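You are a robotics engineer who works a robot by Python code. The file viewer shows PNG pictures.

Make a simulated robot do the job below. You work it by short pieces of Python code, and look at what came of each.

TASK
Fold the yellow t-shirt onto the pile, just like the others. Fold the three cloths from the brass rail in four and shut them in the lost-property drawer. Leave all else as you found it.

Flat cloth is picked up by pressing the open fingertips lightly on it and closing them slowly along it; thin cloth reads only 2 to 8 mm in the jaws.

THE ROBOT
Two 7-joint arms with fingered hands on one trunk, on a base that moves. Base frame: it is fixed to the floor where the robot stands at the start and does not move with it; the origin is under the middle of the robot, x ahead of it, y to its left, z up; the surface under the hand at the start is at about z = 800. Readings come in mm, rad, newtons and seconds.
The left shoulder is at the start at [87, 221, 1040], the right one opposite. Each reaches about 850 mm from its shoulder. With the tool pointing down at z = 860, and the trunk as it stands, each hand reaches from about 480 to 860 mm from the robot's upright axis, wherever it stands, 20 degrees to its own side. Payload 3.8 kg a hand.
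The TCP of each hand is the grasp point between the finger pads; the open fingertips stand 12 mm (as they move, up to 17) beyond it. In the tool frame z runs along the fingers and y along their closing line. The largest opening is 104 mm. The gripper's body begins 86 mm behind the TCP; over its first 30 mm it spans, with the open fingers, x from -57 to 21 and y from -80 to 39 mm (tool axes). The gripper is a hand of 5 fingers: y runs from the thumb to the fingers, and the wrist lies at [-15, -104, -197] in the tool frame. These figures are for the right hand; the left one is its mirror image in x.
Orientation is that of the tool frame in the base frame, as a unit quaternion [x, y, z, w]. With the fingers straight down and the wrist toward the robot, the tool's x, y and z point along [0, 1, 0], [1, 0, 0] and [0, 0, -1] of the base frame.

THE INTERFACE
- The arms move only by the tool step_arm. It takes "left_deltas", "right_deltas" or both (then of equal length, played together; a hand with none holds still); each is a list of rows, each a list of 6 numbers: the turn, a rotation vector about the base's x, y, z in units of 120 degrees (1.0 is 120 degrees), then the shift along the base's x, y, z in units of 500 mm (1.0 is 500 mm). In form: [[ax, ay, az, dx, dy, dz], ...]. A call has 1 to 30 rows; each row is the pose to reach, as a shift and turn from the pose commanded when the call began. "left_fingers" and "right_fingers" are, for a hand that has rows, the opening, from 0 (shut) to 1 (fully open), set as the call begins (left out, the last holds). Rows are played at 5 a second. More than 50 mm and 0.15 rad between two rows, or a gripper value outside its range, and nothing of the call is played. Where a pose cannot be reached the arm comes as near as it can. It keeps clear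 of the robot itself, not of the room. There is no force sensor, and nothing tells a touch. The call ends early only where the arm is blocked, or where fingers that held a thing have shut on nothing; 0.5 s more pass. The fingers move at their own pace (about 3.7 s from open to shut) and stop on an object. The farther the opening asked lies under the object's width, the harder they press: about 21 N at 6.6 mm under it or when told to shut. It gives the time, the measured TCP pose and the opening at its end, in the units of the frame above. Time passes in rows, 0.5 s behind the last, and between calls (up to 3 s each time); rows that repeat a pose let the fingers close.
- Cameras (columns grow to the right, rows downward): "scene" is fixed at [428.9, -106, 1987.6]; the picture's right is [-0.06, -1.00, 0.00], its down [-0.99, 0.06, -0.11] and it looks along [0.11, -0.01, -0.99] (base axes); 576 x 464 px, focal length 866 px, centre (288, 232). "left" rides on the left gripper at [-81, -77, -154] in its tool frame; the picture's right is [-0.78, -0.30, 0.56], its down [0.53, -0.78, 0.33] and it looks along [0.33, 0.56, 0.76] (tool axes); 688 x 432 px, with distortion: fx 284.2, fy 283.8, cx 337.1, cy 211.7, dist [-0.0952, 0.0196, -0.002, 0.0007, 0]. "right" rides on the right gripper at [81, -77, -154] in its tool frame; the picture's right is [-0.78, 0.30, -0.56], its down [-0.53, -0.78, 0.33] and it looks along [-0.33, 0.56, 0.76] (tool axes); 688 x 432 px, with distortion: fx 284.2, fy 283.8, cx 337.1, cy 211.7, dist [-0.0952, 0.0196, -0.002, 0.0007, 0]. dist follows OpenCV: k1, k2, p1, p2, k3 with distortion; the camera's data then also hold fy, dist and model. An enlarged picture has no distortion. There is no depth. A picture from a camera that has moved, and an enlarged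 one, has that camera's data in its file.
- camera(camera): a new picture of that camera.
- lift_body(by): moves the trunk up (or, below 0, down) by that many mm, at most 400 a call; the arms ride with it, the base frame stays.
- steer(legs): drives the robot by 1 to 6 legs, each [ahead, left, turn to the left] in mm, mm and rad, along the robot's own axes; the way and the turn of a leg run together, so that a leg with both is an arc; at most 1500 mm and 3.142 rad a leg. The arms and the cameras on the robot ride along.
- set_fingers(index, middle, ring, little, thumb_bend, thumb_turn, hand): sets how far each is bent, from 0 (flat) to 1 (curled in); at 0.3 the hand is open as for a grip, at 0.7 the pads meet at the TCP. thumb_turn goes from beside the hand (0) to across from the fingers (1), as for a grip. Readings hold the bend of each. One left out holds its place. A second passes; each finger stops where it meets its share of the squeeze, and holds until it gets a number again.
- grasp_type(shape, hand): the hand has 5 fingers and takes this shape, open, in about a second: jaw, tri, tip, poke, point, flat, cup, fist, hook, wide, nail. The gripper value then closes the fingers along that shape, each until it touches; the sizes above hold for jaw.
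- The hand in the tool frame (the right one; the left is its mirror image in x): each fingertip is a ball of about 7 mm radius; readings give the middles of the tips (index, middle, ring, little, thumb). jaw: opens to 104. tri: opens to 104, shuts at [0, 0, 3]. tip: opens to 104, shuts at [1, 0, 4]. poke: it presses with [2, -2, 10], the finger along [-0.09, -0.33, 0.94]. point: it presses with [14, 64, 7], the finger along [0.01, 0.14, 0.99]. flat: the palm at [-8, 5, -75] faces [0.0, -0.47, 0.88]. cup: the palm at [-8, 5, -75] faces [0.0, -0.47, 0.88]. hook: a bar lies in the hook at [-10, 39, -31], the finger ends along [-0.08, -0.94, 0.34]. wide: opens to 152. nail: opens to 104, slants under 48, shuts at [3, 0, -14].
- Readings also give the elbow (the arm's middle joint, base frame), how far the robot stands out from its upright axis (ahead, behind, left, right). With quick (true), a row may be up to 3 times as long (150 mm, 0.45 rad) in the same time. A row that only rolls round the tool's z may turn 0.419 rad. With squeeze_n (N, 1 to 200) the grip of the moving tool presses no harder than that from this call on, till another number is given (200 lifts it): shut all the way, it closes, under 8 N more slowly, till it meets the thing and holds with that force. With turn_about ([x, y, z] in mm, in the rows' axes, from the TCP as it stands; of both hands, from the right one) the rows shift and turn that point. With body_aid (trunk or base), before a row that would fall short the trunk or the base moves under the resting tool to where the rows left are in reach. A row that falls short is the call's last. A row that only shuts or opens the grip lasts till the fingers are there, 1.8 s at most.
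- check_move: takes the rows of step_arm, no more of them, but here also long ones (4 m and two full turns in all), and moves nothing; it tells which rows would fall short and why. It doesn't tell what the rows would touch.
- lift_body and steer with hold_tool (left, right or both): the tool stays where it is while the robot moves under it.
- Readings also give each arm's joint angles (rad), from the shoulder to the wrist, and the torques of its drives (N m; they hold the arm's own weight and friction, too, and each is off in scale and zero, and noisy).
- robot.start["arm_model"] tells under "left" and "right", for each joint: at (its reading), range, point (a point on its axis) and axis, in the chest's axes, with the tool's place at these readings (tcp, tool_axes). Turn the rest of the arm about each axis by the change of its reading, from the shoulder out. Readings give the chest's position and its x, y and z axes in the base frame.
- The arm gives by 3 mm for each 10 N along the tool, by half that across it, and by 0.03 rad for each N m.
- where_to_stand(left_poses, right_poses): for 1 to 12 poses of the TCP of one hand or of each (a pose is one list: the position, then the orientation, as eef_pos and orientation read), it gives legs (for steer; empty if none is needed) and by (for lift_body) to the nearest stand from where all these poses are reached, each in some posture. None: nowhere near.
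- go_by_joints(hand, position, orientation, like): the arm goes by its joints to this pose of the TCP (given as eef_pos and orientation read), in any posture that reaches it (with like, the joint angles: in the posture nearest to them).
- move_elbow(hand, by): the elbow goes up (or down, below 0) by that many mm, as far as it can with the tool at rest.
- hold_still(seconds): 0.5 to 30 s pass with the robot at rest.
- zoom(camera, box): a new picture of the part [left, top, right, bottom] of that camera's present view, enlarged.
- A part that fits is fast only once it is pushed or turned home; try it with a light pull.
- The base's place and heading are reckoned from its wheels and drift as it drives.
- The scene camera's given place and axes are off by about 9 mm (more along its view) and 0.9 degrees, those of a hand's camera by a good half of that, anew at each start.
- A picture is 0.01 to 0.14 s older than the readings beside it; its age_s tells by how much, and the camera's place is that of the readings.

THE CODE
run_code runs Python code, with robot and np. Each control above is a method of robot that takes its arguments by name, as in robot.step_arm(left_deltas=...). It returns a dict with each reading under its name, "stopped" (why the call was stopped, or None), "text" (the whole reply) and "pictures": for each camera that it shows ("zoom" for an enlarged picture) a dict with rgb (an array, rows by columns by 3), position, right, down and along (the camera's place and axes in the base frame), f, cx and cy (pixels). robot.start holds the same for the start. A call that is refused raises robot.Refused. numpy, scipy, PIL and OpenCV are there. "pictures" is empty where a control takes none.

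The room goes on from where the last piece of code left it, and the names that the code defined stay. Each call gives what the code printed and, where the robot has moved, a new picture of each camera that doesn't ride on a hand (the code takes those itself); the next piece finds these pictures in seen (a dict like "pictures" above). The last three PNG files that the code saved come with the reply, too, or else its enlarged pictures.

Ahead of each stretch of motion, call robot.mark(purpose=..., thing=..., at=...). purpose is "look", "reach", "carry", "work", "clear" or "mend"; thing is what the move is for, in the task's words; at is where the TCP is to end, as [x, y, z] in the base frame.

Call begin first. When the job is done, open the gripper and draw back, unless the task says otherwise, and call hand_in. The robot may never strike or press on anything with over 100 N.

Request:
begin()

```text
The code runs in /workdir/runs/start0.
time_s: 0.0
left_eef_pos: [582.2, 139.6, 1017.4]
left_orientation: [0.704, 0.71, 0.0, 0.003]
left_gripper_width: 103.7
left_shape: jaw
left_bend: [0.3, 0.3, 0.3, 0.3, 0.3, 0.97]
left_fingertips: [[-5.5, 58.0, 2.6], [10.6, 59.4, 3.2], [27.8, 59.9, 0.1], [43.6, 57.0, -19.1], [-0.2, -58.9, 2.0]]
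left_joint angles: [1.85, 0.733, -1.063, 1.803, 1.124, -1.712, 0.925]
left_joint torques: [12.01, -0.76, 8.44, 0.28, -0.46, 0.47, 0.11]
left_elbow: [321.2, 397.1, 1056.0]
right_eef_pos: [475.2, -356.9, 924.4]
right_orientation: [0.705, 0.709, -0.001, -0.003]
right_gripper_width: 103.7
right_shape: jaw
right_bend: [0.3, 0.3, 0.3, 0.3, 0.3, 0.97]
right_fingertips: [[6.5, 57.6, 2.5], [-10.8, 58.9, 4.1], [-27.9, 58.6, 0.5], [-42.7, 56.7, -19.0], [0.1, -59.6, 1.7]]
right_joint angles: [0.161, 1.328, 0.494, 2.211, 1.269, -1.459, 0.51]
right_joint torques: [7.67, 8.61, 7.4, 0.45, -0.35, 0.8, 0.01]
right_elbow: [106.9, -508.1, 981.1]
trunk travel left (down, up): [-132.0, 325.0]
robot x, y, heading: [2.6, -3.6, -0.002]
stands out: [660.0, 320.0, 470.0, 580.0]
chest position: [49.0, -0.0, 1051.0]
chest axes: [[0.9624, 0.0001, -0.2717], [0.0, 1.0, 0.0001], [0.2717, 0.0, 0.9624]]
at 0 s; pictures: scene
```

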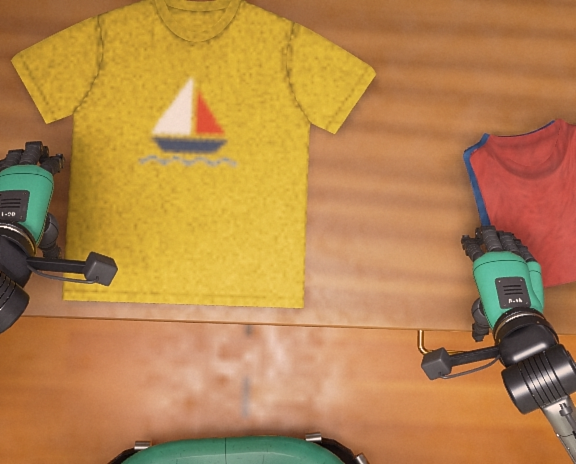

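```python
from PIL import Image
import json
print(robot.start.keys())
def save(p,name):
    Image.fromarray(p['rgb']).save(name)
for c in ['left','right']:
    r=robot.camera(camera=c)
    p=r['pictures'][c]
    print({k:v for k,v in p.items() if k!='rgb'})
    save(p,c+'.png')
p=robot.start['pictures']['scene']
print({k:v for k,v in p.items() if k!='rgb'})
Image.fromarray(p['rgb']).resize((1152,928),Image.LANCZOS).save('scene.png')
print(robot.start['arm_model'])
```

```text
dict_keys(['stopped', 'text', 'time_s', 'left_eef_pos', 'left_orientation', 'left_gripper_width', 'left_shape', 'left_bend', 'left_fingertips', 'left_joint angles', 'left_joint torques', 'left_elbow', 'right_eef_pos', 'right_orientation', 'right_gripper_width', 'right_shape', 'right_bend', 'right_fingertips', 'right_joint angles', 'right_joint torques', 'right_elbow', 'trunk travel left (down, up)', 'robot x, y, heading', 'stands out', 'chest position', 'chest axes', 'pictures', 'arm_model'])
{'position': array([ 504.4,   57.3, 1172.6]), 'right': array([-0.2861, -0.7807, -0.5557]), 'down': array([-0.7805,  0.5262, -0.3375]), 'along': array([ 0.5558,  0.3372, -0.7599]), 'f': 284.2, 'cx': 337.1, 'cy': 211.7, 'fy': 283.8, 'dist': array([-0.0952,  0.0196, -0.002 ,  0.0007,  0.    ]), 'model': 'radial', 'age_s': 0.029}
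{'position': array([ 398.5, -276.9, 1079.3]), 'right': array([ 0.3031, -0.7754,  0.5539]), 'down': array([-0.775 , -0.5387, -0.3303]), 'along': array([ 0.5546, -0.3292, -0.7642]), 'f': 284.2, 'cx': 337.1, 'cy': 211.7, 'fy': 283.8, 'dist': array([-0.0952,  0.0196, -0.002 ,  0.0007,  0.    ]), 'model': 'radial', 'age_s': 0.017}
{'position': array([ 428.9, -106. , 1987.6]), 'right': array([-0.0583, -0.9983,  0.    ]), 'down': array([-0.9923,  0.0579, -0.1097]), 'along': array([ 0.1095, -0.0064, -0.994 ]), 'f': 865.8, 'cx': 288.0, 'cy': 232.0, 'age_s': 0.113}
{'left': {'at': [1.85005, 0.73339, -1.06343, 1.80327, 1.12469, -1.71199, 0.9259], 'range': [[-1.15192, 2.96706], [-0.40143, 2.56563], [-2.56563, 2.56563], [0.03491, 2.51327], [-2.86234, 2.86234], [-2.00713, 2.00713], [-3.00197, 3.00197]], 'point': [[39.6, 152.1, 0.2], [39.6, 221.2, 0.2], [102.2, 279.8, 18.1], [260.8, 397.4, 78.6], [310.8, 329.7, 148.0], [367.0, 154.4, 273.9], [410.9, 154.6, 240.8]], 'axis': [[0.0, -1.0, 0.0], [-0.2759, 0.0001, 0.9612], [-0.7141, -0.6693, -0.205], [0.5537, -0.361, -0.7504], [-0.2522, 0.7861, -0.5643], [-0.477, -0.6084, -0.6343], [-0.7981, -0.0025, 0.6025]], 'slides': [False, False, False, False, False, False, False], 'tcp': [521.8, 139.7, 113.0], 'tool_axes': [[-0.0075, 1.0, -0.0058], [0.9615, 0.0088, 0.2748], [0.2748, -0.0035, -0.9615]]}, 'right': {'at': [0.16074, 1.32872, 0.49445, 2.21063, 1.26833, -1.4584, 0.50999], 'range': [[-1.15192, 2.96706], [-0.40143, 2.56563], [-2.56563, 2.56563], [0.03491, 2.51327], [-2.86234, 2.86234], [-2.00713, 2.00713], [-3.00197, 3.00197]], 'point': [[39.6, -152.0, 0.2], [39.6, -221.0, 0.2], [43.0, -306.1, -20.5], [74.4, -507.9, -51.3], [153.8, -481.7, 18.6], [290.9, -372.8, 156.8], [334.5, -372.6, 123.3]], 'axis': [[0.0, -1.0, 0.0], [-0.987, 0.0, -0.1604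], [0.0385, -0.9708, -0.2366], [-0.6056, -0.211, 0.7673], [0.6147, 0.4884, 0.6194], [0.3022, -0.8712, 0.387], [0.7929, 0.0043, -0.6093]], 'slides': [False, False, False, False, False, False, False], 'tcp': [444.1, -357.0, -5.5], 'tool_axes': [[-0.0054, 1.0, 0.0001], [0.9638, 0.0052, 0.2665], [0.2665, 0.0015, -0.9638]]}}
at 0 s; pictures: left.png, right.png, scene.png
```

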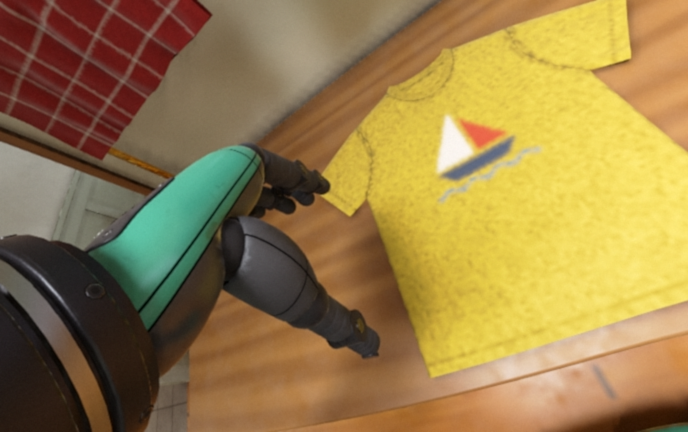

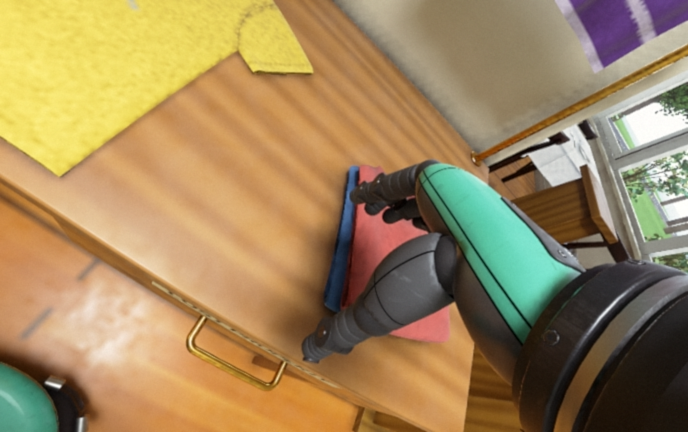

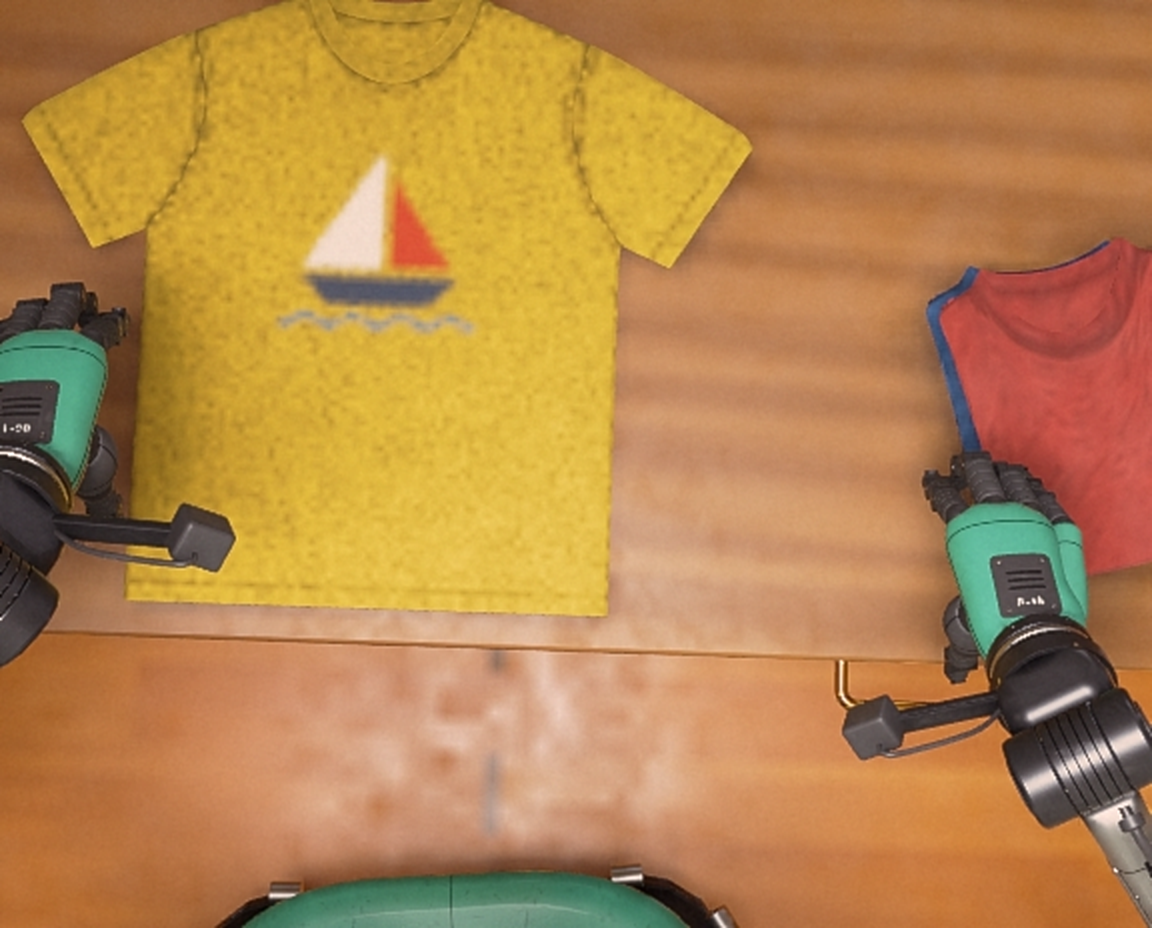

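```python
import cv2
from scipy.spatial.transform import Rotation as Rot
def Kd(p):
    K=np.array([[p['f'],0,p['cx']],[0,p.get('fy',p['f']),p['cy']],[0,0,1.]])
    d=np.array(p['dist'],float) if 'dist' in p and p['dist'] is not None else np.zeros(5)
    return K,d
def Rm(p): return np.array([p['right'],p['down'],p['along']],float)
def ray(p,u,v):
    K,d=Kd(p)
    x=cv2.undistortPointsIter(np.array([[[u,v]]],float),K,d,None,None,(3,100,1e-9))[0,0]
    r=Rm(p).T@np.array([x[0],x[1],1]); return r/np.linalg.norm(r)
def onz(p,u,v,z=800):
    r=ray(p,u,v);o=np.array(p['position'],float);return o+r*(z-o[2])/r[2]
def onx(p,u,v,x):
    r=ray(p,u,v);o=np.array(p['position'],float);return o+r*(x-o[0])/r[0]
def ony(p,u,v,y):
    r=ray(p,u,v);o=np.array(p['position'],float);return o+r*(y-o[1])/r[1]
def proj(p,P):
    P=np.asarray(P,float); c=(P-np.array(p['position']))@Rm(p).T
    K,d=Kd(p)
    x=c[...,0]/c[...,2];y=c[...,1]/c[...,2];r2=x*x+y*y
    k=1+d[0]*r2+d[1]*r2*r2+d[4]*r2**3
    xd=x*k+2*d[2]*x*y+d[3]*(r2+2*x*x); yd=y*k+d[2]*(r2+2*y*y)+2*d[3]*x*y
    u=K[0,0]*xd+K[0,2];v=K[1,1]*yd+K[1,2]
    bad=(c[...,2]<=0)|(r2>4.5)
    return np.stack([np.where(bad,-1e4,u),np.where(bad,-1e4,v)],-1)
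def tri(obs):
    A=np.zeros((3,3));b=np.zeros(3)
    for p,u,v in obs:
        r=ray(p,u,v);M=np.eye(3)-np.outer(r,r);A+=M;b+=M@np.array(p['position'])
    X=np.linalg.solve(A,b)
    return X,[float(np.linalg.norm(np.cross(X-np.array(p['position']),ray(p,u,v)))) for p,u,v in obs]
def topview(p,xr=(350,1000),yr=(-700,500),z=800,s=1.0,grid=50,name=None):
    xs=np.arange(xr[1],xr[0],-1/s);ys=np.arange(yr[1],yr[0],-1/s)
    Y,X=np.meshgrid(ys,xs)
    uv=proj(p,np.stack([X,Y,np.full_like(X,z)],-1)).astype(np.float32)
    im=cv2.remap(p['rgb'],uv[...,0],uv[...,1],cv2.INTER_CUBIC)
    im=np.ascontiguousarray(im)
    if grid:
        ov=im.copy()
        for x in range(int(np.ceil(xr[0]/grid)*grid),int(xr[1]),grid):
            r=int(round((xr[1]-x)*s));cv2.line(ov,(0,r),(im.shape[1],r),(255,255,255),1)
        for y in range(int(np.ceil(yr[0]/grid)*grid),int(yr[1]),grid):
            c=int(round((yr[1]-y)*s));cv2.line(ov,(c,0),(c,im.shape[0]),(255,255,255),1)
        im=cv2.addWeighted(ov,.3,im,.7,0)
        for x in range(int(np.ceil(xr[0]/grid)*grid),int(xr[1]),grid):
            r=int(round((xr[1]-x)*s));cv2.putText(im,str(x),(2,r-2),0,.4,(0,255,255),1)
        for y in range(int(np.ceil(yr[0]/grid)*grid),int(yr[1]),grid):
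            c=int(round((yr[1]-y)*s));cv2.putText(im,str(y),(c+2,12),0,.4,(0,255,255),1)
    if name: Image.fromarray(im).save(name)
    return im
def frontview(p,x,yr=(-700,500),zr=(750,1500),s=1.0,grid=50,name=None):
    zs=np.arange(zr[1],zr[0],-1/s);ys=np.arange(yr[1],yr[0],-1/s)
    Y,Z=np.meshgrid(ys,zs)
    uv=proj(p,np.stack([np.full_like(Y,x),Y,Z],-1)).astype(np.float32)
    im=np.ascontiguousarray(cv2.remap(p['rgb'],uv[...,0],uv[...,1],cv2.INTER_CUBIC))
    if grid:
        ov=im.copy()
        for z in range(int(np.ceil(zr[0]/grid)*grid),int(zr[1]),grid):
            r=int(round((zr[1]-z)*s));cv2.line(ov,(0,r),(im.shape[1],r),(255,255,255),1)
        for y in range(int(np.ceil(yr[0]/grid)*grid),int(yr[1]),grid):
            c=int(round((yr[1]-y)*s));cv2.line(ov,(c,0),(c,im.shape[0]),(255,255,255),1)
        im=cv2.addWeighted(ov,.3,im,.7,0)
        for z in range(int(np.ceil(zr[0]/grid)*grid),int(zr[1]),grid):
            r=int(round((zr[1]-z)*s));cv2.putText(im,str(z),(2,r-2),0,.4,(0,255,255),1)
        for y in range(int(np.ceil(yr[0]/grid)*grid),int(yr[1]),grid):
            c=int(round((yr[1]-y)*s));cv2.putText(im,str(y),(c+2,12),0,.4,(0,255,255),1)
    if name: Image.fromarray(im).save(name)
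    return im
def cam(c): return robot.camera(camera=c)['pictures'][c]
def zoom(c,box): return robot.zoom(camera=c,box=list(box))['pictures']['zoom']
S0=cam('scene');L0=cam('left');R0=cam('right')
topview(S0,name='a.png');topview(L0,xr=(350,1100),yr=(-500,700),name='b.png');topview(R0,xr=(350,1100),yr=(-900,300),name='c.png')
```

```text
at 0 s; pictures: a.png, b.png, c.png
```

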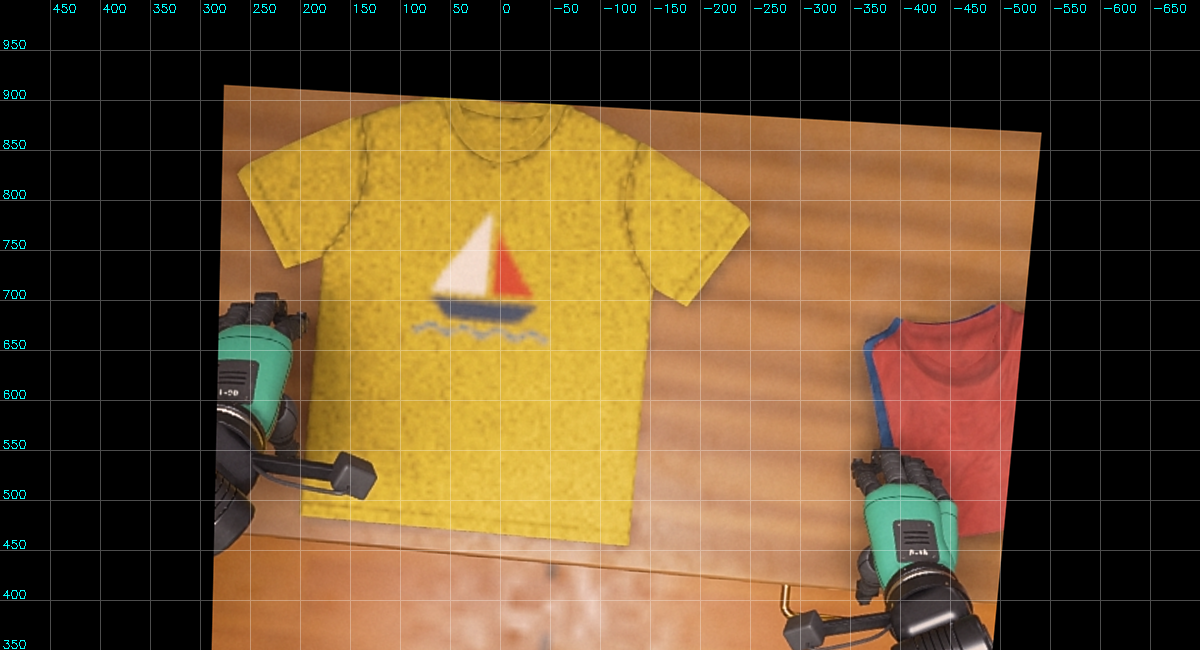

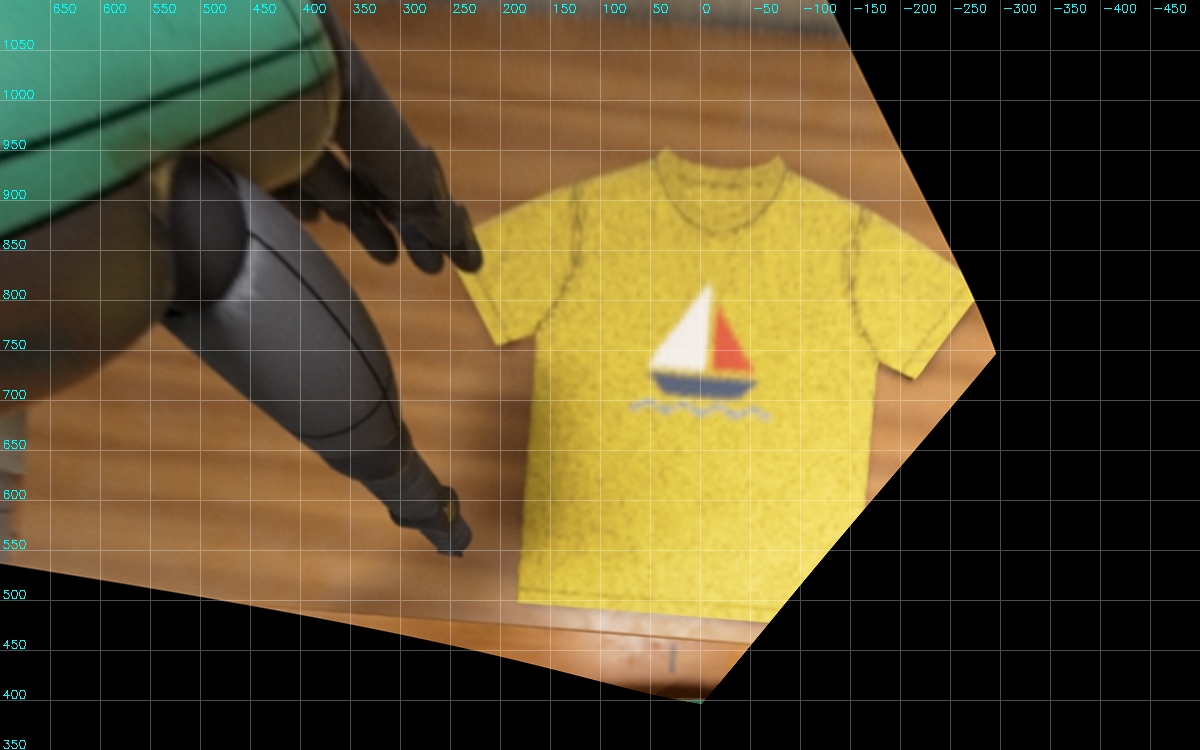

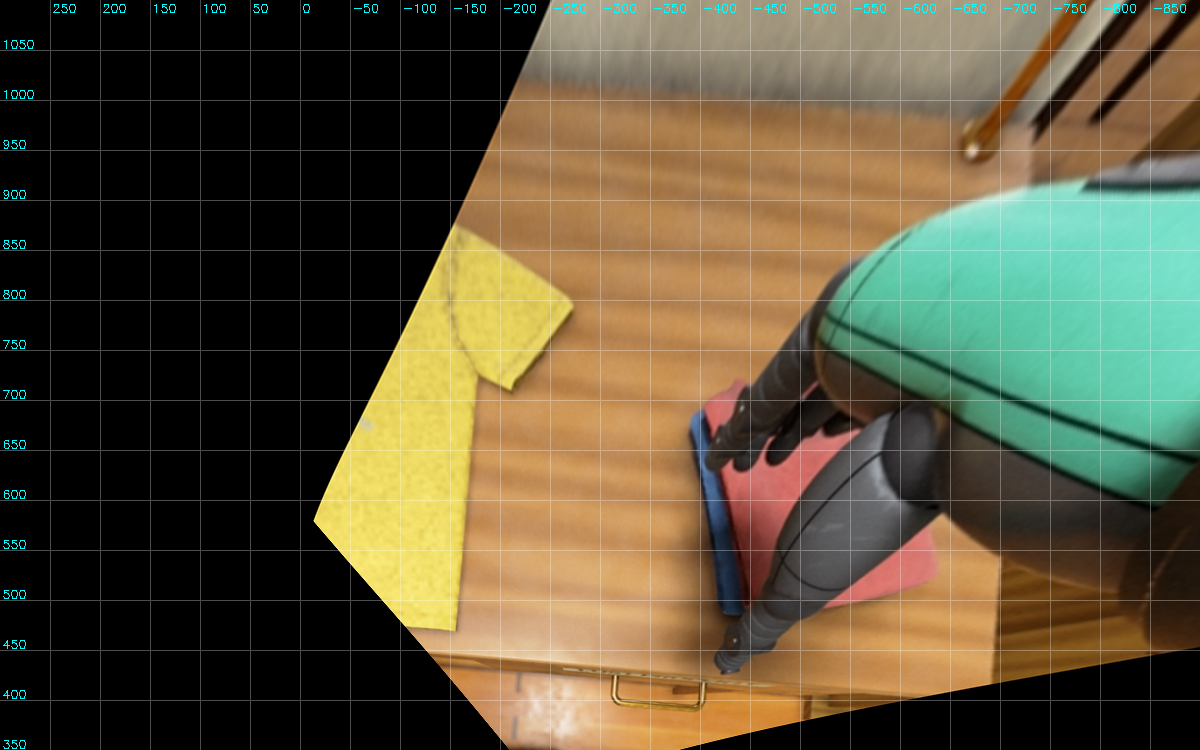

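```python
z1=zoom('scene',(430,100,576,300));save(z1,'a.png');print({k:v for k,v in z1.items() if k!='rgb'},z1['rgb'].shape)
z2=zoom('right',(130,260,370,410));save(z2,'b.png')
z3=zoom('right',(300,140,480,360));save(z3,'c.png')
```

```text
{'position': array([ 428.9, -106. , 1987.6]), 'right': array([-0.0583, -0.9983,  0.    ]), 'down': array([-0.9923,  0.0579, -0.1097]), 'along': array([ 0.1095, -0.0064, -0.994 ]), 'f': 2008.7, 'cx': -92.2, 'cy': 306.2, 'age_s': 0.113} (464, 576, 3)
at 0 s; pictures: a.png, b.png, c.png
```

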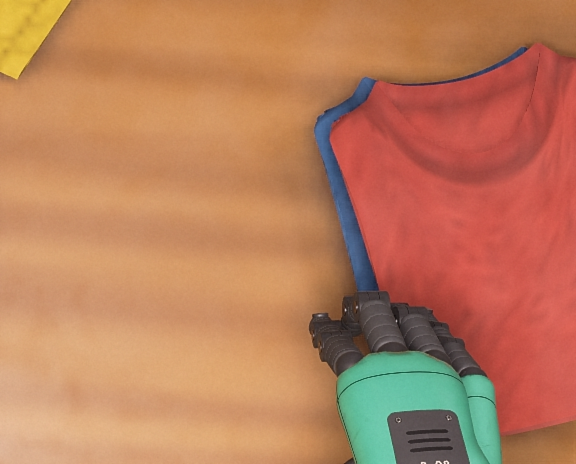

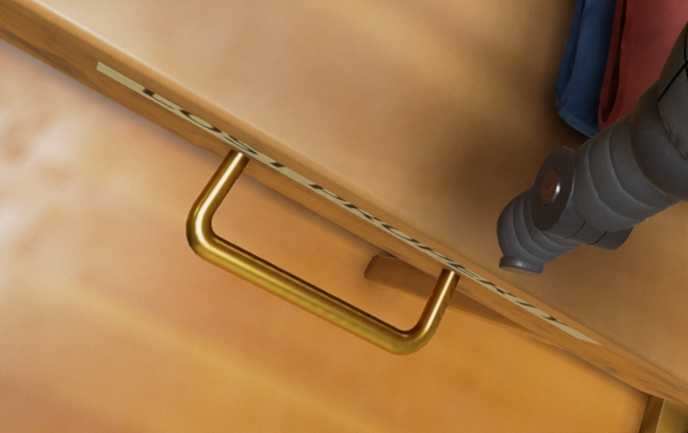

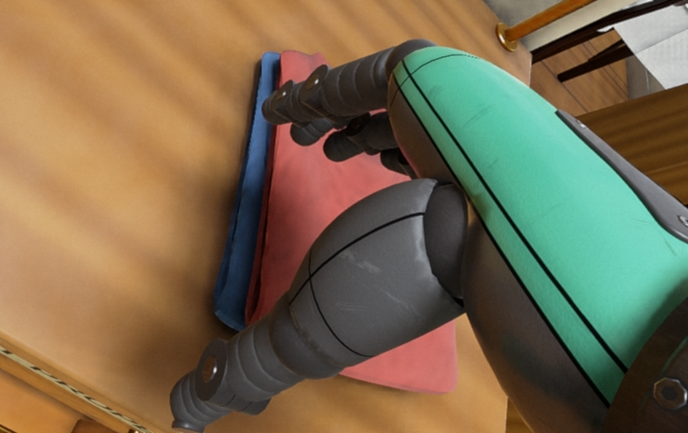

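```python
frontview(L0,1060,yr=(-300,1000),zr=(750,1500),s=.9,name='a.png')
frontview(R0,960,yr=(-1000,300),zr=(750,1500),s=.9,name='b.png')
z=zoom('left',(0,0,260,220));save(z,'c.png')
```

```text
at 0 s; pictures: a.png, b.png, c.png
```

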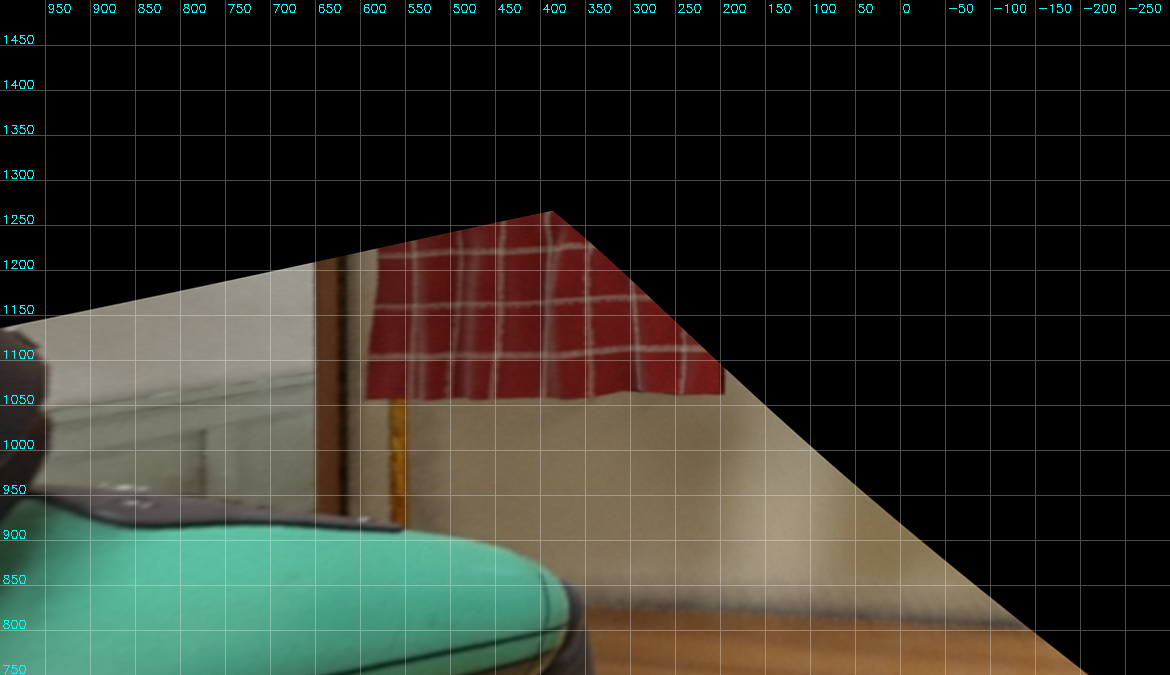

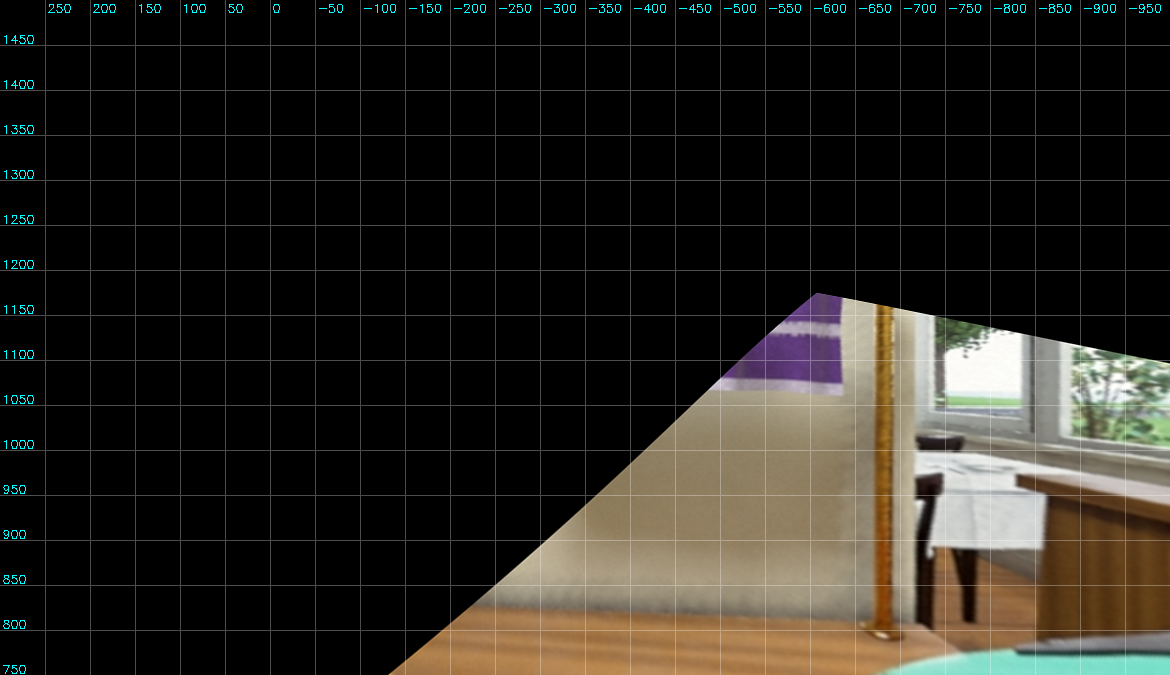

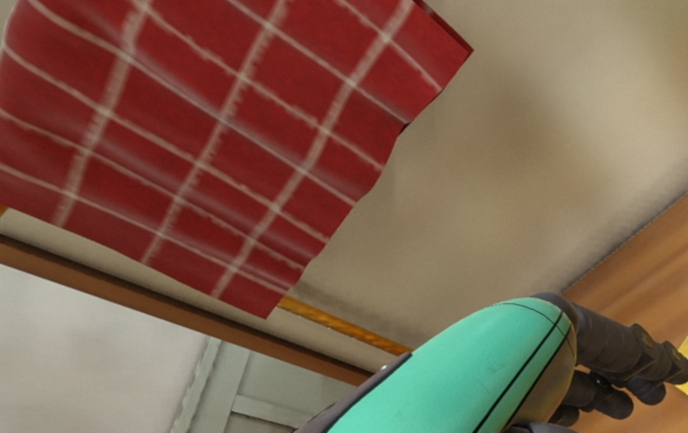

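```python
st=robot.start
def TR(r,h): return np.array(r[h+'_eef_pos'],float),Rot.from_quat(r[h+'_orientation']).as_matrix()
def tipsW(r,h):
    p,R=TR(r,h);return p+np.array(r[h+'_fingertips'])@R.T
def drawtips(p,r,hands,name,rad=7):
    im=p['rgb'].copy()
    for h in hands:
        for T in tipsW(r,h):
            uv=proj(p,T);d=(T-p['position'])@p['along']
            cv2.circle(im,(int(round(uv[0])),int(round(uv[1]))),int(round(rad*p['f']/d)),(255,255,0),1)
    Image.fromarray(im).save(name)
zl=zoom('left',(220,130,420,380));drawtips(zl,st,['left'],'a.png')
zr=zoom('right',(270,130,470,380));drawtips(zr,st,['right'],'b.png')
zs=zoom('scene',(400,210,576,400));drawtips(zs,st,['right'],'c.png')
im=np.array(Image.open('c.png'));uv=proj(zs,R0['position']);cv2.circle(im,(int(uv[0]),int(uv[1])),4,(255,0,0),1);Image.fromarray(im).save('c.png')
print({k:v for k,v in zl.items() if k!='rgb'})
```

```text
{'position': array([ 504.4,   57.3, 1172.6]), 'right': array([-0.2861, -0.7807, -0.5557]), 'down': array([-0.7805,  0.5262, -0.3375]), 'along': array([ 0.5558,  0.3372, -0.7599]), 'f': 470.3, 'cx': 374.6, 'cy': 138.3, 'age_s': 0.029}
at 0 s; pictures: a.png, b.png, c.png
```

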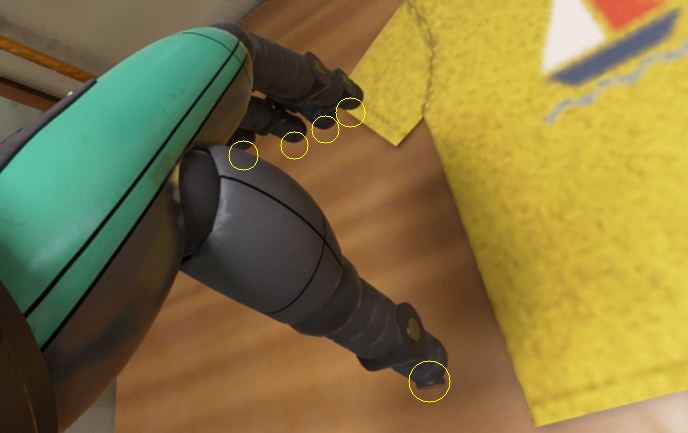

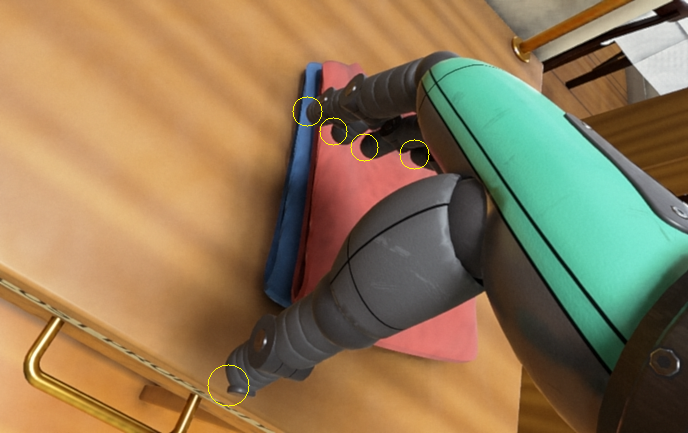

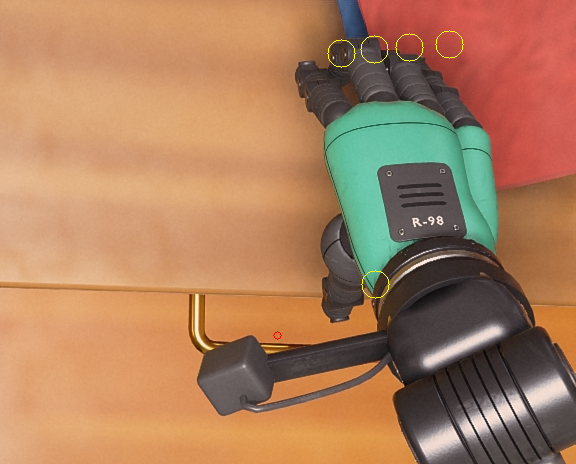

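```python
def hi(c,box=None,nx=2,ny=2,pad=8):
    W,H=(576,464) if c=='scene' else (688,432)
    if box is None: box=(0,0,W,H)
    out=[]
    for j in range(ny):
        for i in range(nx):
            b=[max(0,box[0]+(box[2]-box[0])*i/nx-pad),max(0,box[1]+(box[3]-box[1])*j/ny-pad),min(W,box[0]+(box[2]-box[0])*(i+1)/nx+pad),min(H,box[1]+(box[3]-box[1])*(j+1)/ny+pad)]
            z=zoom(c,[int(v) for v in b]);z['cam']=c;out.append(z)
    return out
def sample(ps,P):
    if isinstance(ps,dict): ps=[ps]
    im=np.zeros(P.shape[:2]+(3,),np.uint8);best=np.zeros(P.shape[:2])
    for p in ps:
        uv=proj(p,P).astype(np.float32);H,W=p['rgb'].shape[:2]
        m=np.minimum(np.minimum(uv[...,0],W-1-uv[...,0]),np.minimum(uv[...,1],H-1-uv[...,1]))
        t=cv2.remap(p['rgb'],uv[...,0],uv[...,1],cv2.INTER_LINEAR)
        k=m>best;im[k]=t[k];best[k]=m[k]
    return im
def gridded(im,ar,br,s,grid,alpha=.25):
    ov=im.copy()
    A=range(int(np.ceil(ar[0]/grid)*grid),int(ar[1]),grid);B=range(int(np.ceil(br[0]/grid)*grid),int(br[1]),grid)
    for x in A:
        r=int(round((ar[1]-x)*s));cv2.line(ov,(0,r),(im.shape[1],r),(255,255,255),1)
    for y in B:
        c=int(round((br[1]-y)*s));cv2.line(ov,(c,0),(c,im.shape[0]),(255,255,255),1)
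    im=cv2.addWeighted(ov,alpha,im,1-alpha,0)
    for x in A: cv2.putText(im,str(x),(2,int(round((ar[1]-x)*s))-2),0,.4,(0,255,255),1)
    for y in B: cv2.putText(im,str(y),(int(round((br[1]-y)*s))+2,12),0,.4,(0,255,255),1)
    return im
def topview(ps,xr=(350,1000),yr=(-700,500),z=800,s=1.0,grid=50,name=None):
    xs=np.arange(xr[1],xr[0],-1/s);ys=np.arange(yr[1],yr[0],-1/s)
    Y,X=np.meshgrid(ys,xs)
    im=sample(ps,np.stack([X,Y,np.full_like(X,z)],-1))
    if grid: im=gridded(im,xr,yr,s,grid)
    if name: Image.fromarray(im).save(name)
    return im
SH0=hi('scene',nx=3,ny=3);LH0=hi('left',nx=3,ny=3);RH0=hi('right',nx=3,ny=3)
topview(SH0,xr=(380,1000),yr=(-320,300),s=1.6,name='a.png');topview(LH0,xr=(380,1000),yr=(-320,300),s=1.6,name='b.png');topview(RH0,xr=(380,1000),yr=(-520,100),s=1.6,name='c.png')
```

```text
at 0 s; pictures: a.png, b.png, c.png
```

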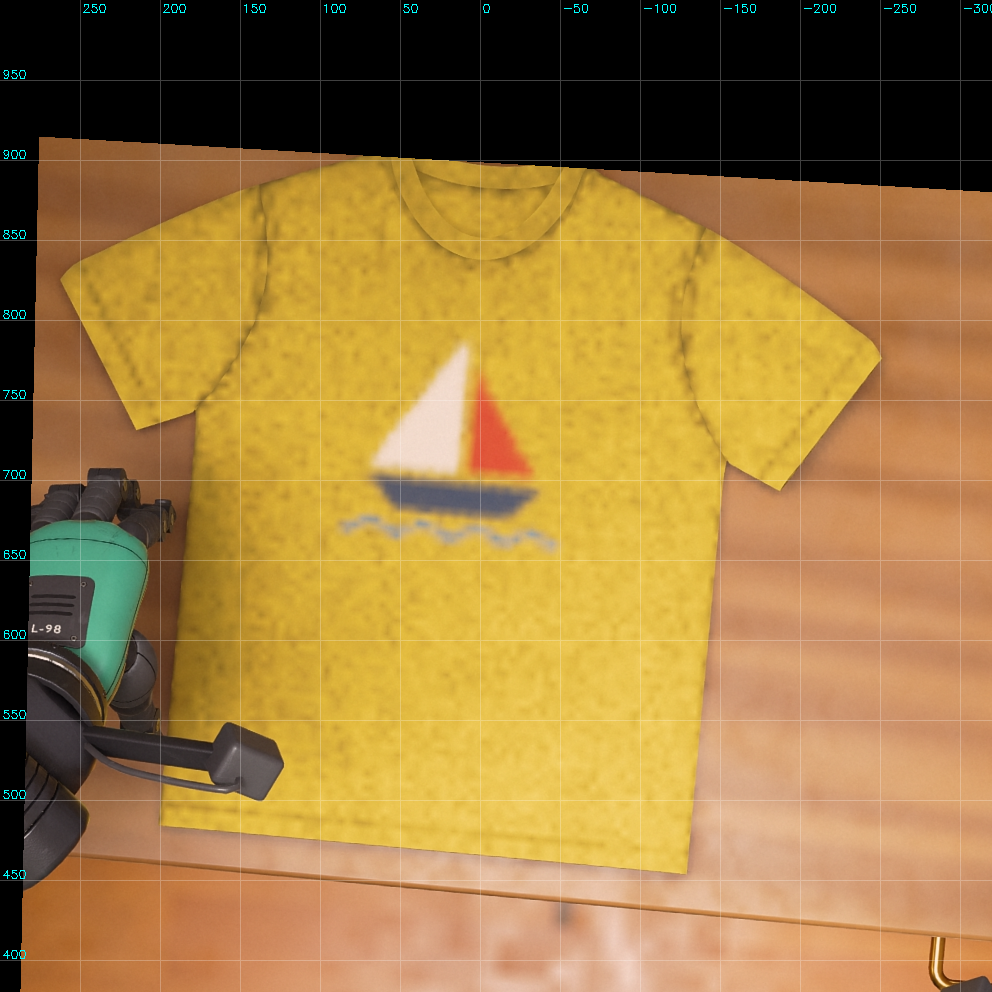

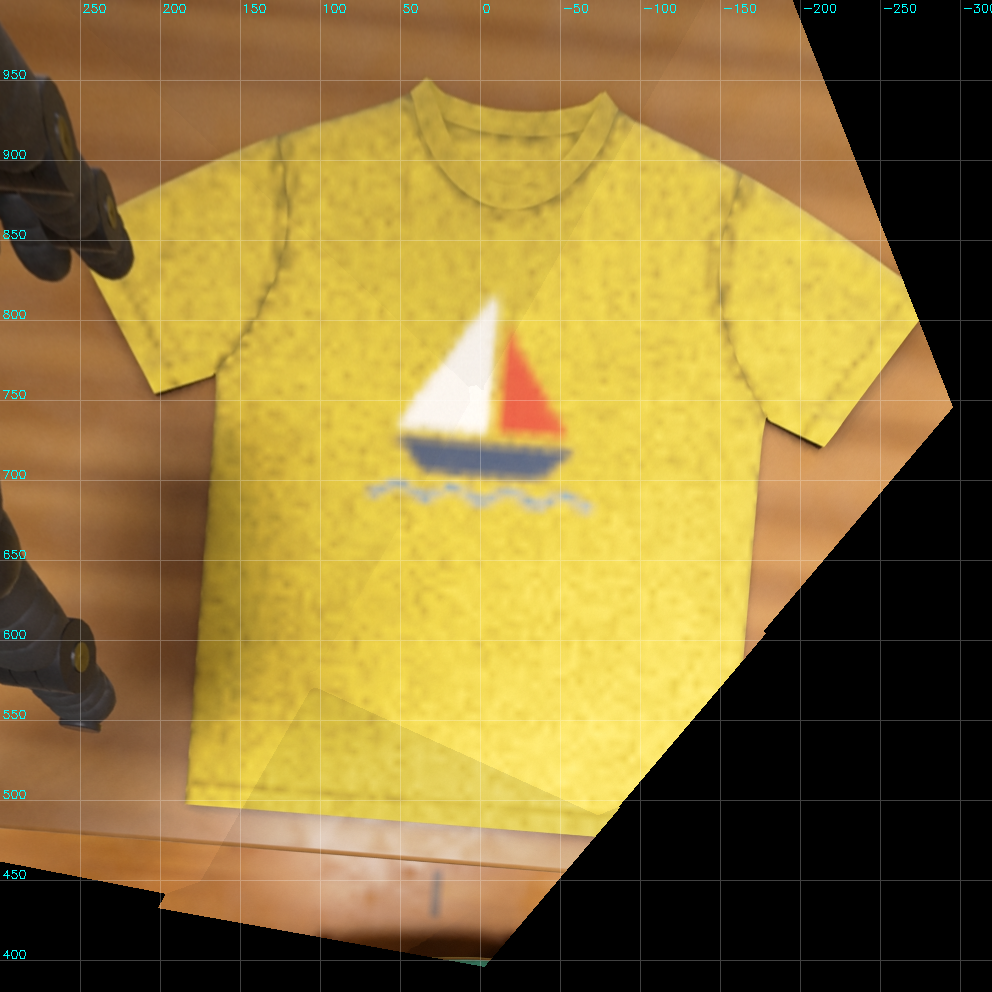

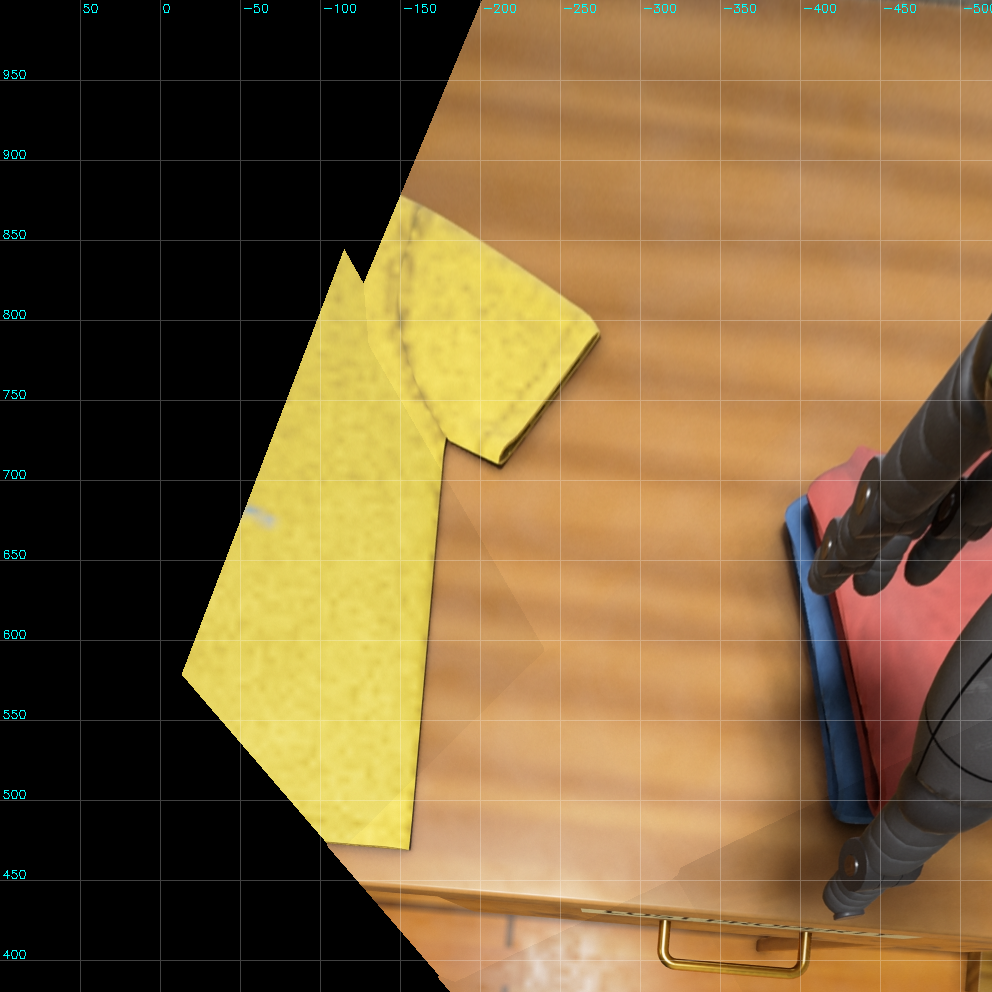

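```python
from scipy.optimize import least_squares
S0['cam']='scene';L0['cam']='left';R0['cam']='right'
OBS=[]  # (camname, pos, Rm, dir_cam, pointid)
def addobs_top(p,pid,px,xr1,yr1,s,z=800):
    P=np.array([xr1-px[1]/s,yr1-px[0]/s,z]);d=Rm(p)@(P-p['position']);d/=np.linalg.norm(d)
    OBS.append((p['cam'],np.array(p['position'],float),Rm(p),d,pid))
D={'hemL':((161,825),(187,804),None),'hemR':((687,874),None,(410,850)),'apL':((197,411),(217,374),None),'slbL':((136,430),(155,393),None),
'apR':((726,461),(766,416),(447,438)),'slbR':((780,490),(823,446),(499,463)),'sltR':((881,358),None,(598,331)),'seamL':((263,184),(279,136),None),
'seamR':((707,228),(741,173),(421,204)),'sail':((466,343),(495,296),None),'wave':((552,545),(588,509),(270,521)),'col':((484,260),(512,209),None)}
for k,(a,b,c) in D.items():
    if a: addobs_top(S0,k,a,1000,300,1.6)
    if b: addobs_top(L0,k,b,1000,300,1.6)
    if c: addobs_top(R0,k,c,1000,100,1.6)
CAMS=['scene','left','right']
def BA(OBS,fixed={},free3d=(),verbose=True,zprior=(803,10)):
    ids=sorted({o[4] for o in OBS if o[4] not in fixed})
    X0=[]
    for i in ids:
        oo=[o for o in OBS if o[4]==i]
        if i in free3d:
            A=np.zeros((3,3));b=np.zeros(3)
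            for o in oo:
                r=o[2].T@o[3];M=np.eye(3)-np.outer(r,r);A+=M;b+=M@o[1]
            X0+=list(np.linalg.solve(A,b))
        else:
            o=oo[0];r=o[2].T@o[3];X0+=list(o[1]+r*(803-o[1][2])/r[2])
    x0=np.r_[np.zeros(18),803,X0]
    def res(x):
        out=[]
        for ci,c in enumerate(CAMS):
            sp,sr=(6,.01) if c=='scene' else (3.5,.006)
            out+=list(x[ci*6:ci*6+3]/sp)+list(x[ci*6+3:ci*6+6]/sr)
        out.append((x[18]-zprior[0])/zprior[1])
        Ps=x[19:].reshape(-1,3)
        for i,P in zip(ids,Ps):
            if i not in free3d: out.append((P[2]-x[18])/1.0)
        dR=[Rot.from_rotvec(x[ci*6+3:ci*6+6]).as_matrix() for ci in range(3)]
        for c,pos,R,d,pid in OBS:
            ci=CAMS.index(c);P=fixed[pid][0] if pid in fixed else Ps[ids.index(pid)]
            sg=fixed[pid][1] if pid in fixed else 1.2
            v=dR[ci].T@(R@(P-pos)-x[ci*6:ci*6+3])
            out+=list(np.cross(v,d)/sg)
        return np.array(out)
    s=least_squares(res,x0,x_scale='jac');x=s.x
    cov=np.linalg.inv(s.jac.T@s.jac);sd=np.sqrt(np.diag(cov))
    if verbose:
        print('cost',s.cost,len(OBS),'z',x[18],'+-',sd[18])
        for ci,c in enumerate(CAMS): print(c,x[ci*6:ci*6+3].round(1),np.degrees(x[ci*6+3:ci*6+6]).round(2))
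    return {c:x[ci*6:ci*6+6] for ci,c in enumerate(CAMS)},x[18],dict(zip(ids,x[19:].reshape(-1,3)))
CAL,ZT,PT=BA(OBS)
for k,v in PT.items(): print(k,v.round(1))
def fix(p,c=None):
    if isinstance(p,list): return [fix(q,c) for q in p]
    c=c or p['cam'];x=CAL[c];R=Rm(p);q=dict(p)
    q['position']=np.array(p['position'])+R.T@x[:3]
    R2=Rot.from_rotvec(x[3:]).as_matrix().T@R
    q['right'],q['down'],q['along']=R2
    return q
drawtips(fix(zl,'left'),st,['left'],'a.png');drawtips(fix(zr,'right'),st,['right'],'b.png');drawtips(fix(zs,'scene'),st,['right'],'c.png')
```

```text
cost 9.767069861158067 28 z 806.0435538120399 +- 4.003737092486296
scene [ 5.6 -3.  -4.4] [ 0.68  0.7  -0.7 ]
left [4.8 1.6 3.6] [-0.09  0.28  0.21]
right [-0.7 -3.2 -4.4] [0.24 0.03 0.15]
apL [754.9 157.4 806. ]
apR [ 728.5 -173.9  805.6]
col [852.6 -20.4 806.2]
hemL [496.  176.6 806.1]
hemR [ 469.4 -152.   805.9]
sail [800.4  -9.9 806.2]
seamL [897.7 118.8 805.9]
seamR [ 874.6 -159.   805.9]
slbL [742.9 194.9 806.1]
slbR [ 710.6 -207.6  806.2]
sltR [ 794.4 -269.6  805.9]
wave [673.7 -65.4 806.4]
at 0 s; pictures: a.png, b.png, c.png
```

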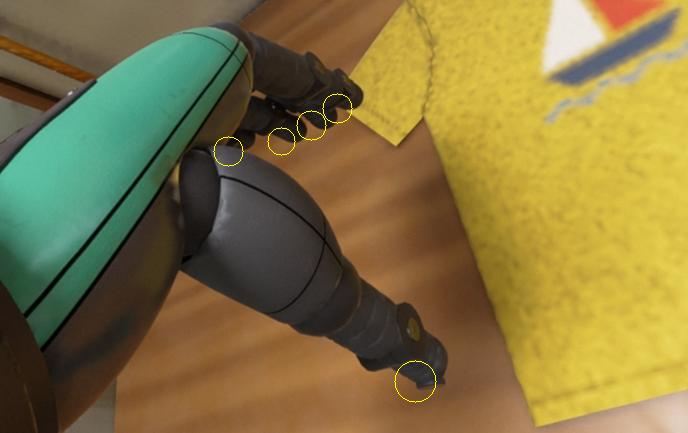

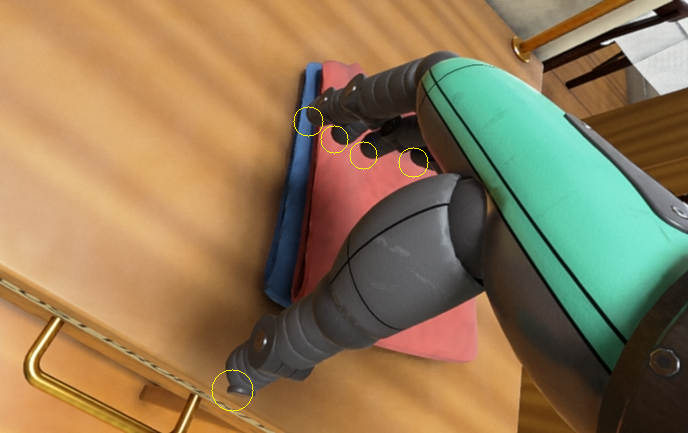

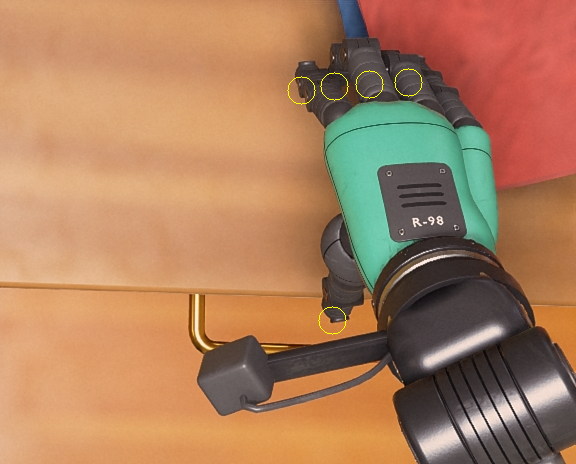

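```python
from scipy.spatial.transform import Slerp
from scipy.interpolate import PchipInterpolator
RD=np.array([[0,1,0],[1,0,0],[0,0,-1.]])
def ORI(yaw=0,pitch=0,roll=0):
    return Rot.from_euler('z',yaw,degrees=True)*Rot.from_euler('y',-pitch,degrees=True)*Rot.from_euler('x',roll,degrees=True)*Rot.from_matrix(RD)
def pose7(p,R): return [float(v) for v in list(p)+list(R.as_quat())]
LAST=dict(robot.start)
CMD={}
def sync(r=None,hands=('left','right')):
    r=r or LAST
    for h in hands: CMD[h]=(np.array(r[h+'_eef_pos'],float),Rot.from_quat(r[h+'_orientation']))
sync()
def rows_of(h,poses):
    p0,R0=CMD[h]
    return [[float(v) for v in list((R*R0.inv()).as_rotvec()/np.radians(120))+list((np.array(p)-p0)/500)] for p,R in poses]
def chk(left=None,right=None):
    kw={}
    if left: kw['left_deltas']=rows_of('left',left)
    if right: kw['right_deltas']=rows_of('right',right)
    r=robot.check_move(**kw);return r['text']
TY=-5.0
def wts(L=None,R=None):
    kw={}
    if L: kw['left_poses']=[pose7(*a) for a in L]
    if R: kw['right_poses']=[pose7(*a) for a in R]
    return robot.where_to_stand(**kw)['text']
Lp=[((527,159,815),ORI(TY)),((500,159,1050),ORI(TY,30)),((470,159,1270),ORI(TY,70)),((700,140,1000),ORI(TY,30)),((880,125,815),ORI(TY,0))]
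Rp=[((503,-140,815),ORI(TY)),((476,-140,1050),ORI(TY,30)),((446,-140,1270),ORI(TY,70)),((676,-160,1000),ORI(TY,30)),((856,-175,815),ORI(TY,0))]
print(chk(Lp,Rp));print(wts(Lp,Rp))
for i in range(5): print(i,wts(Lp[i:i+1],Rp[i:i+1]))
```

```text
left hand would fall short: row 5 (row 5: the arm is stretched; short by 65.0 mm and 0.14 rad; no clear posture reaches the last pose from here; it does with the base 200.0 mm ahead and 0.0 to the left; with body_aid the robot looks for a place from which the rows are in reach)
right hand would fall short: row 3, 5 (row 3: joint 4 at its end (1 is at the shoulder); short by 210.0 mm and 0.663 rad; the last pose is in reach with the trunk moved by -100.0 mm; with body_aid the robot looks for a place from which the rows are in reach)
left fingertips at the last pose, as now bent (base frame): [[937.0, 114.0, 812.0], [939.0, 131.0, 811.0], [942.0, 147.0, 815.0], [940.0, 163.0, 834.0], [821.0, 130.0, 814.0]]
right fingertips at the last pose, as now bent (base frame): [[914.0, -174.0, 813.0], [914.0, -191.0, 812.0], [912.0, -208.0, 816.0], [909.0, -223.0, 835.0], [797.0, -170.0, 814.0]]
legs: None
by: None
0 legs: []
by: 0.0
1 legs: []
by: 0.0
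2 legs: []
by: 0.0
3 legs: []
by: 0.0
4 legs: [[225.0, 0.0, 0.0]]
by: 0.0
at 0 s; pictures: scene
```

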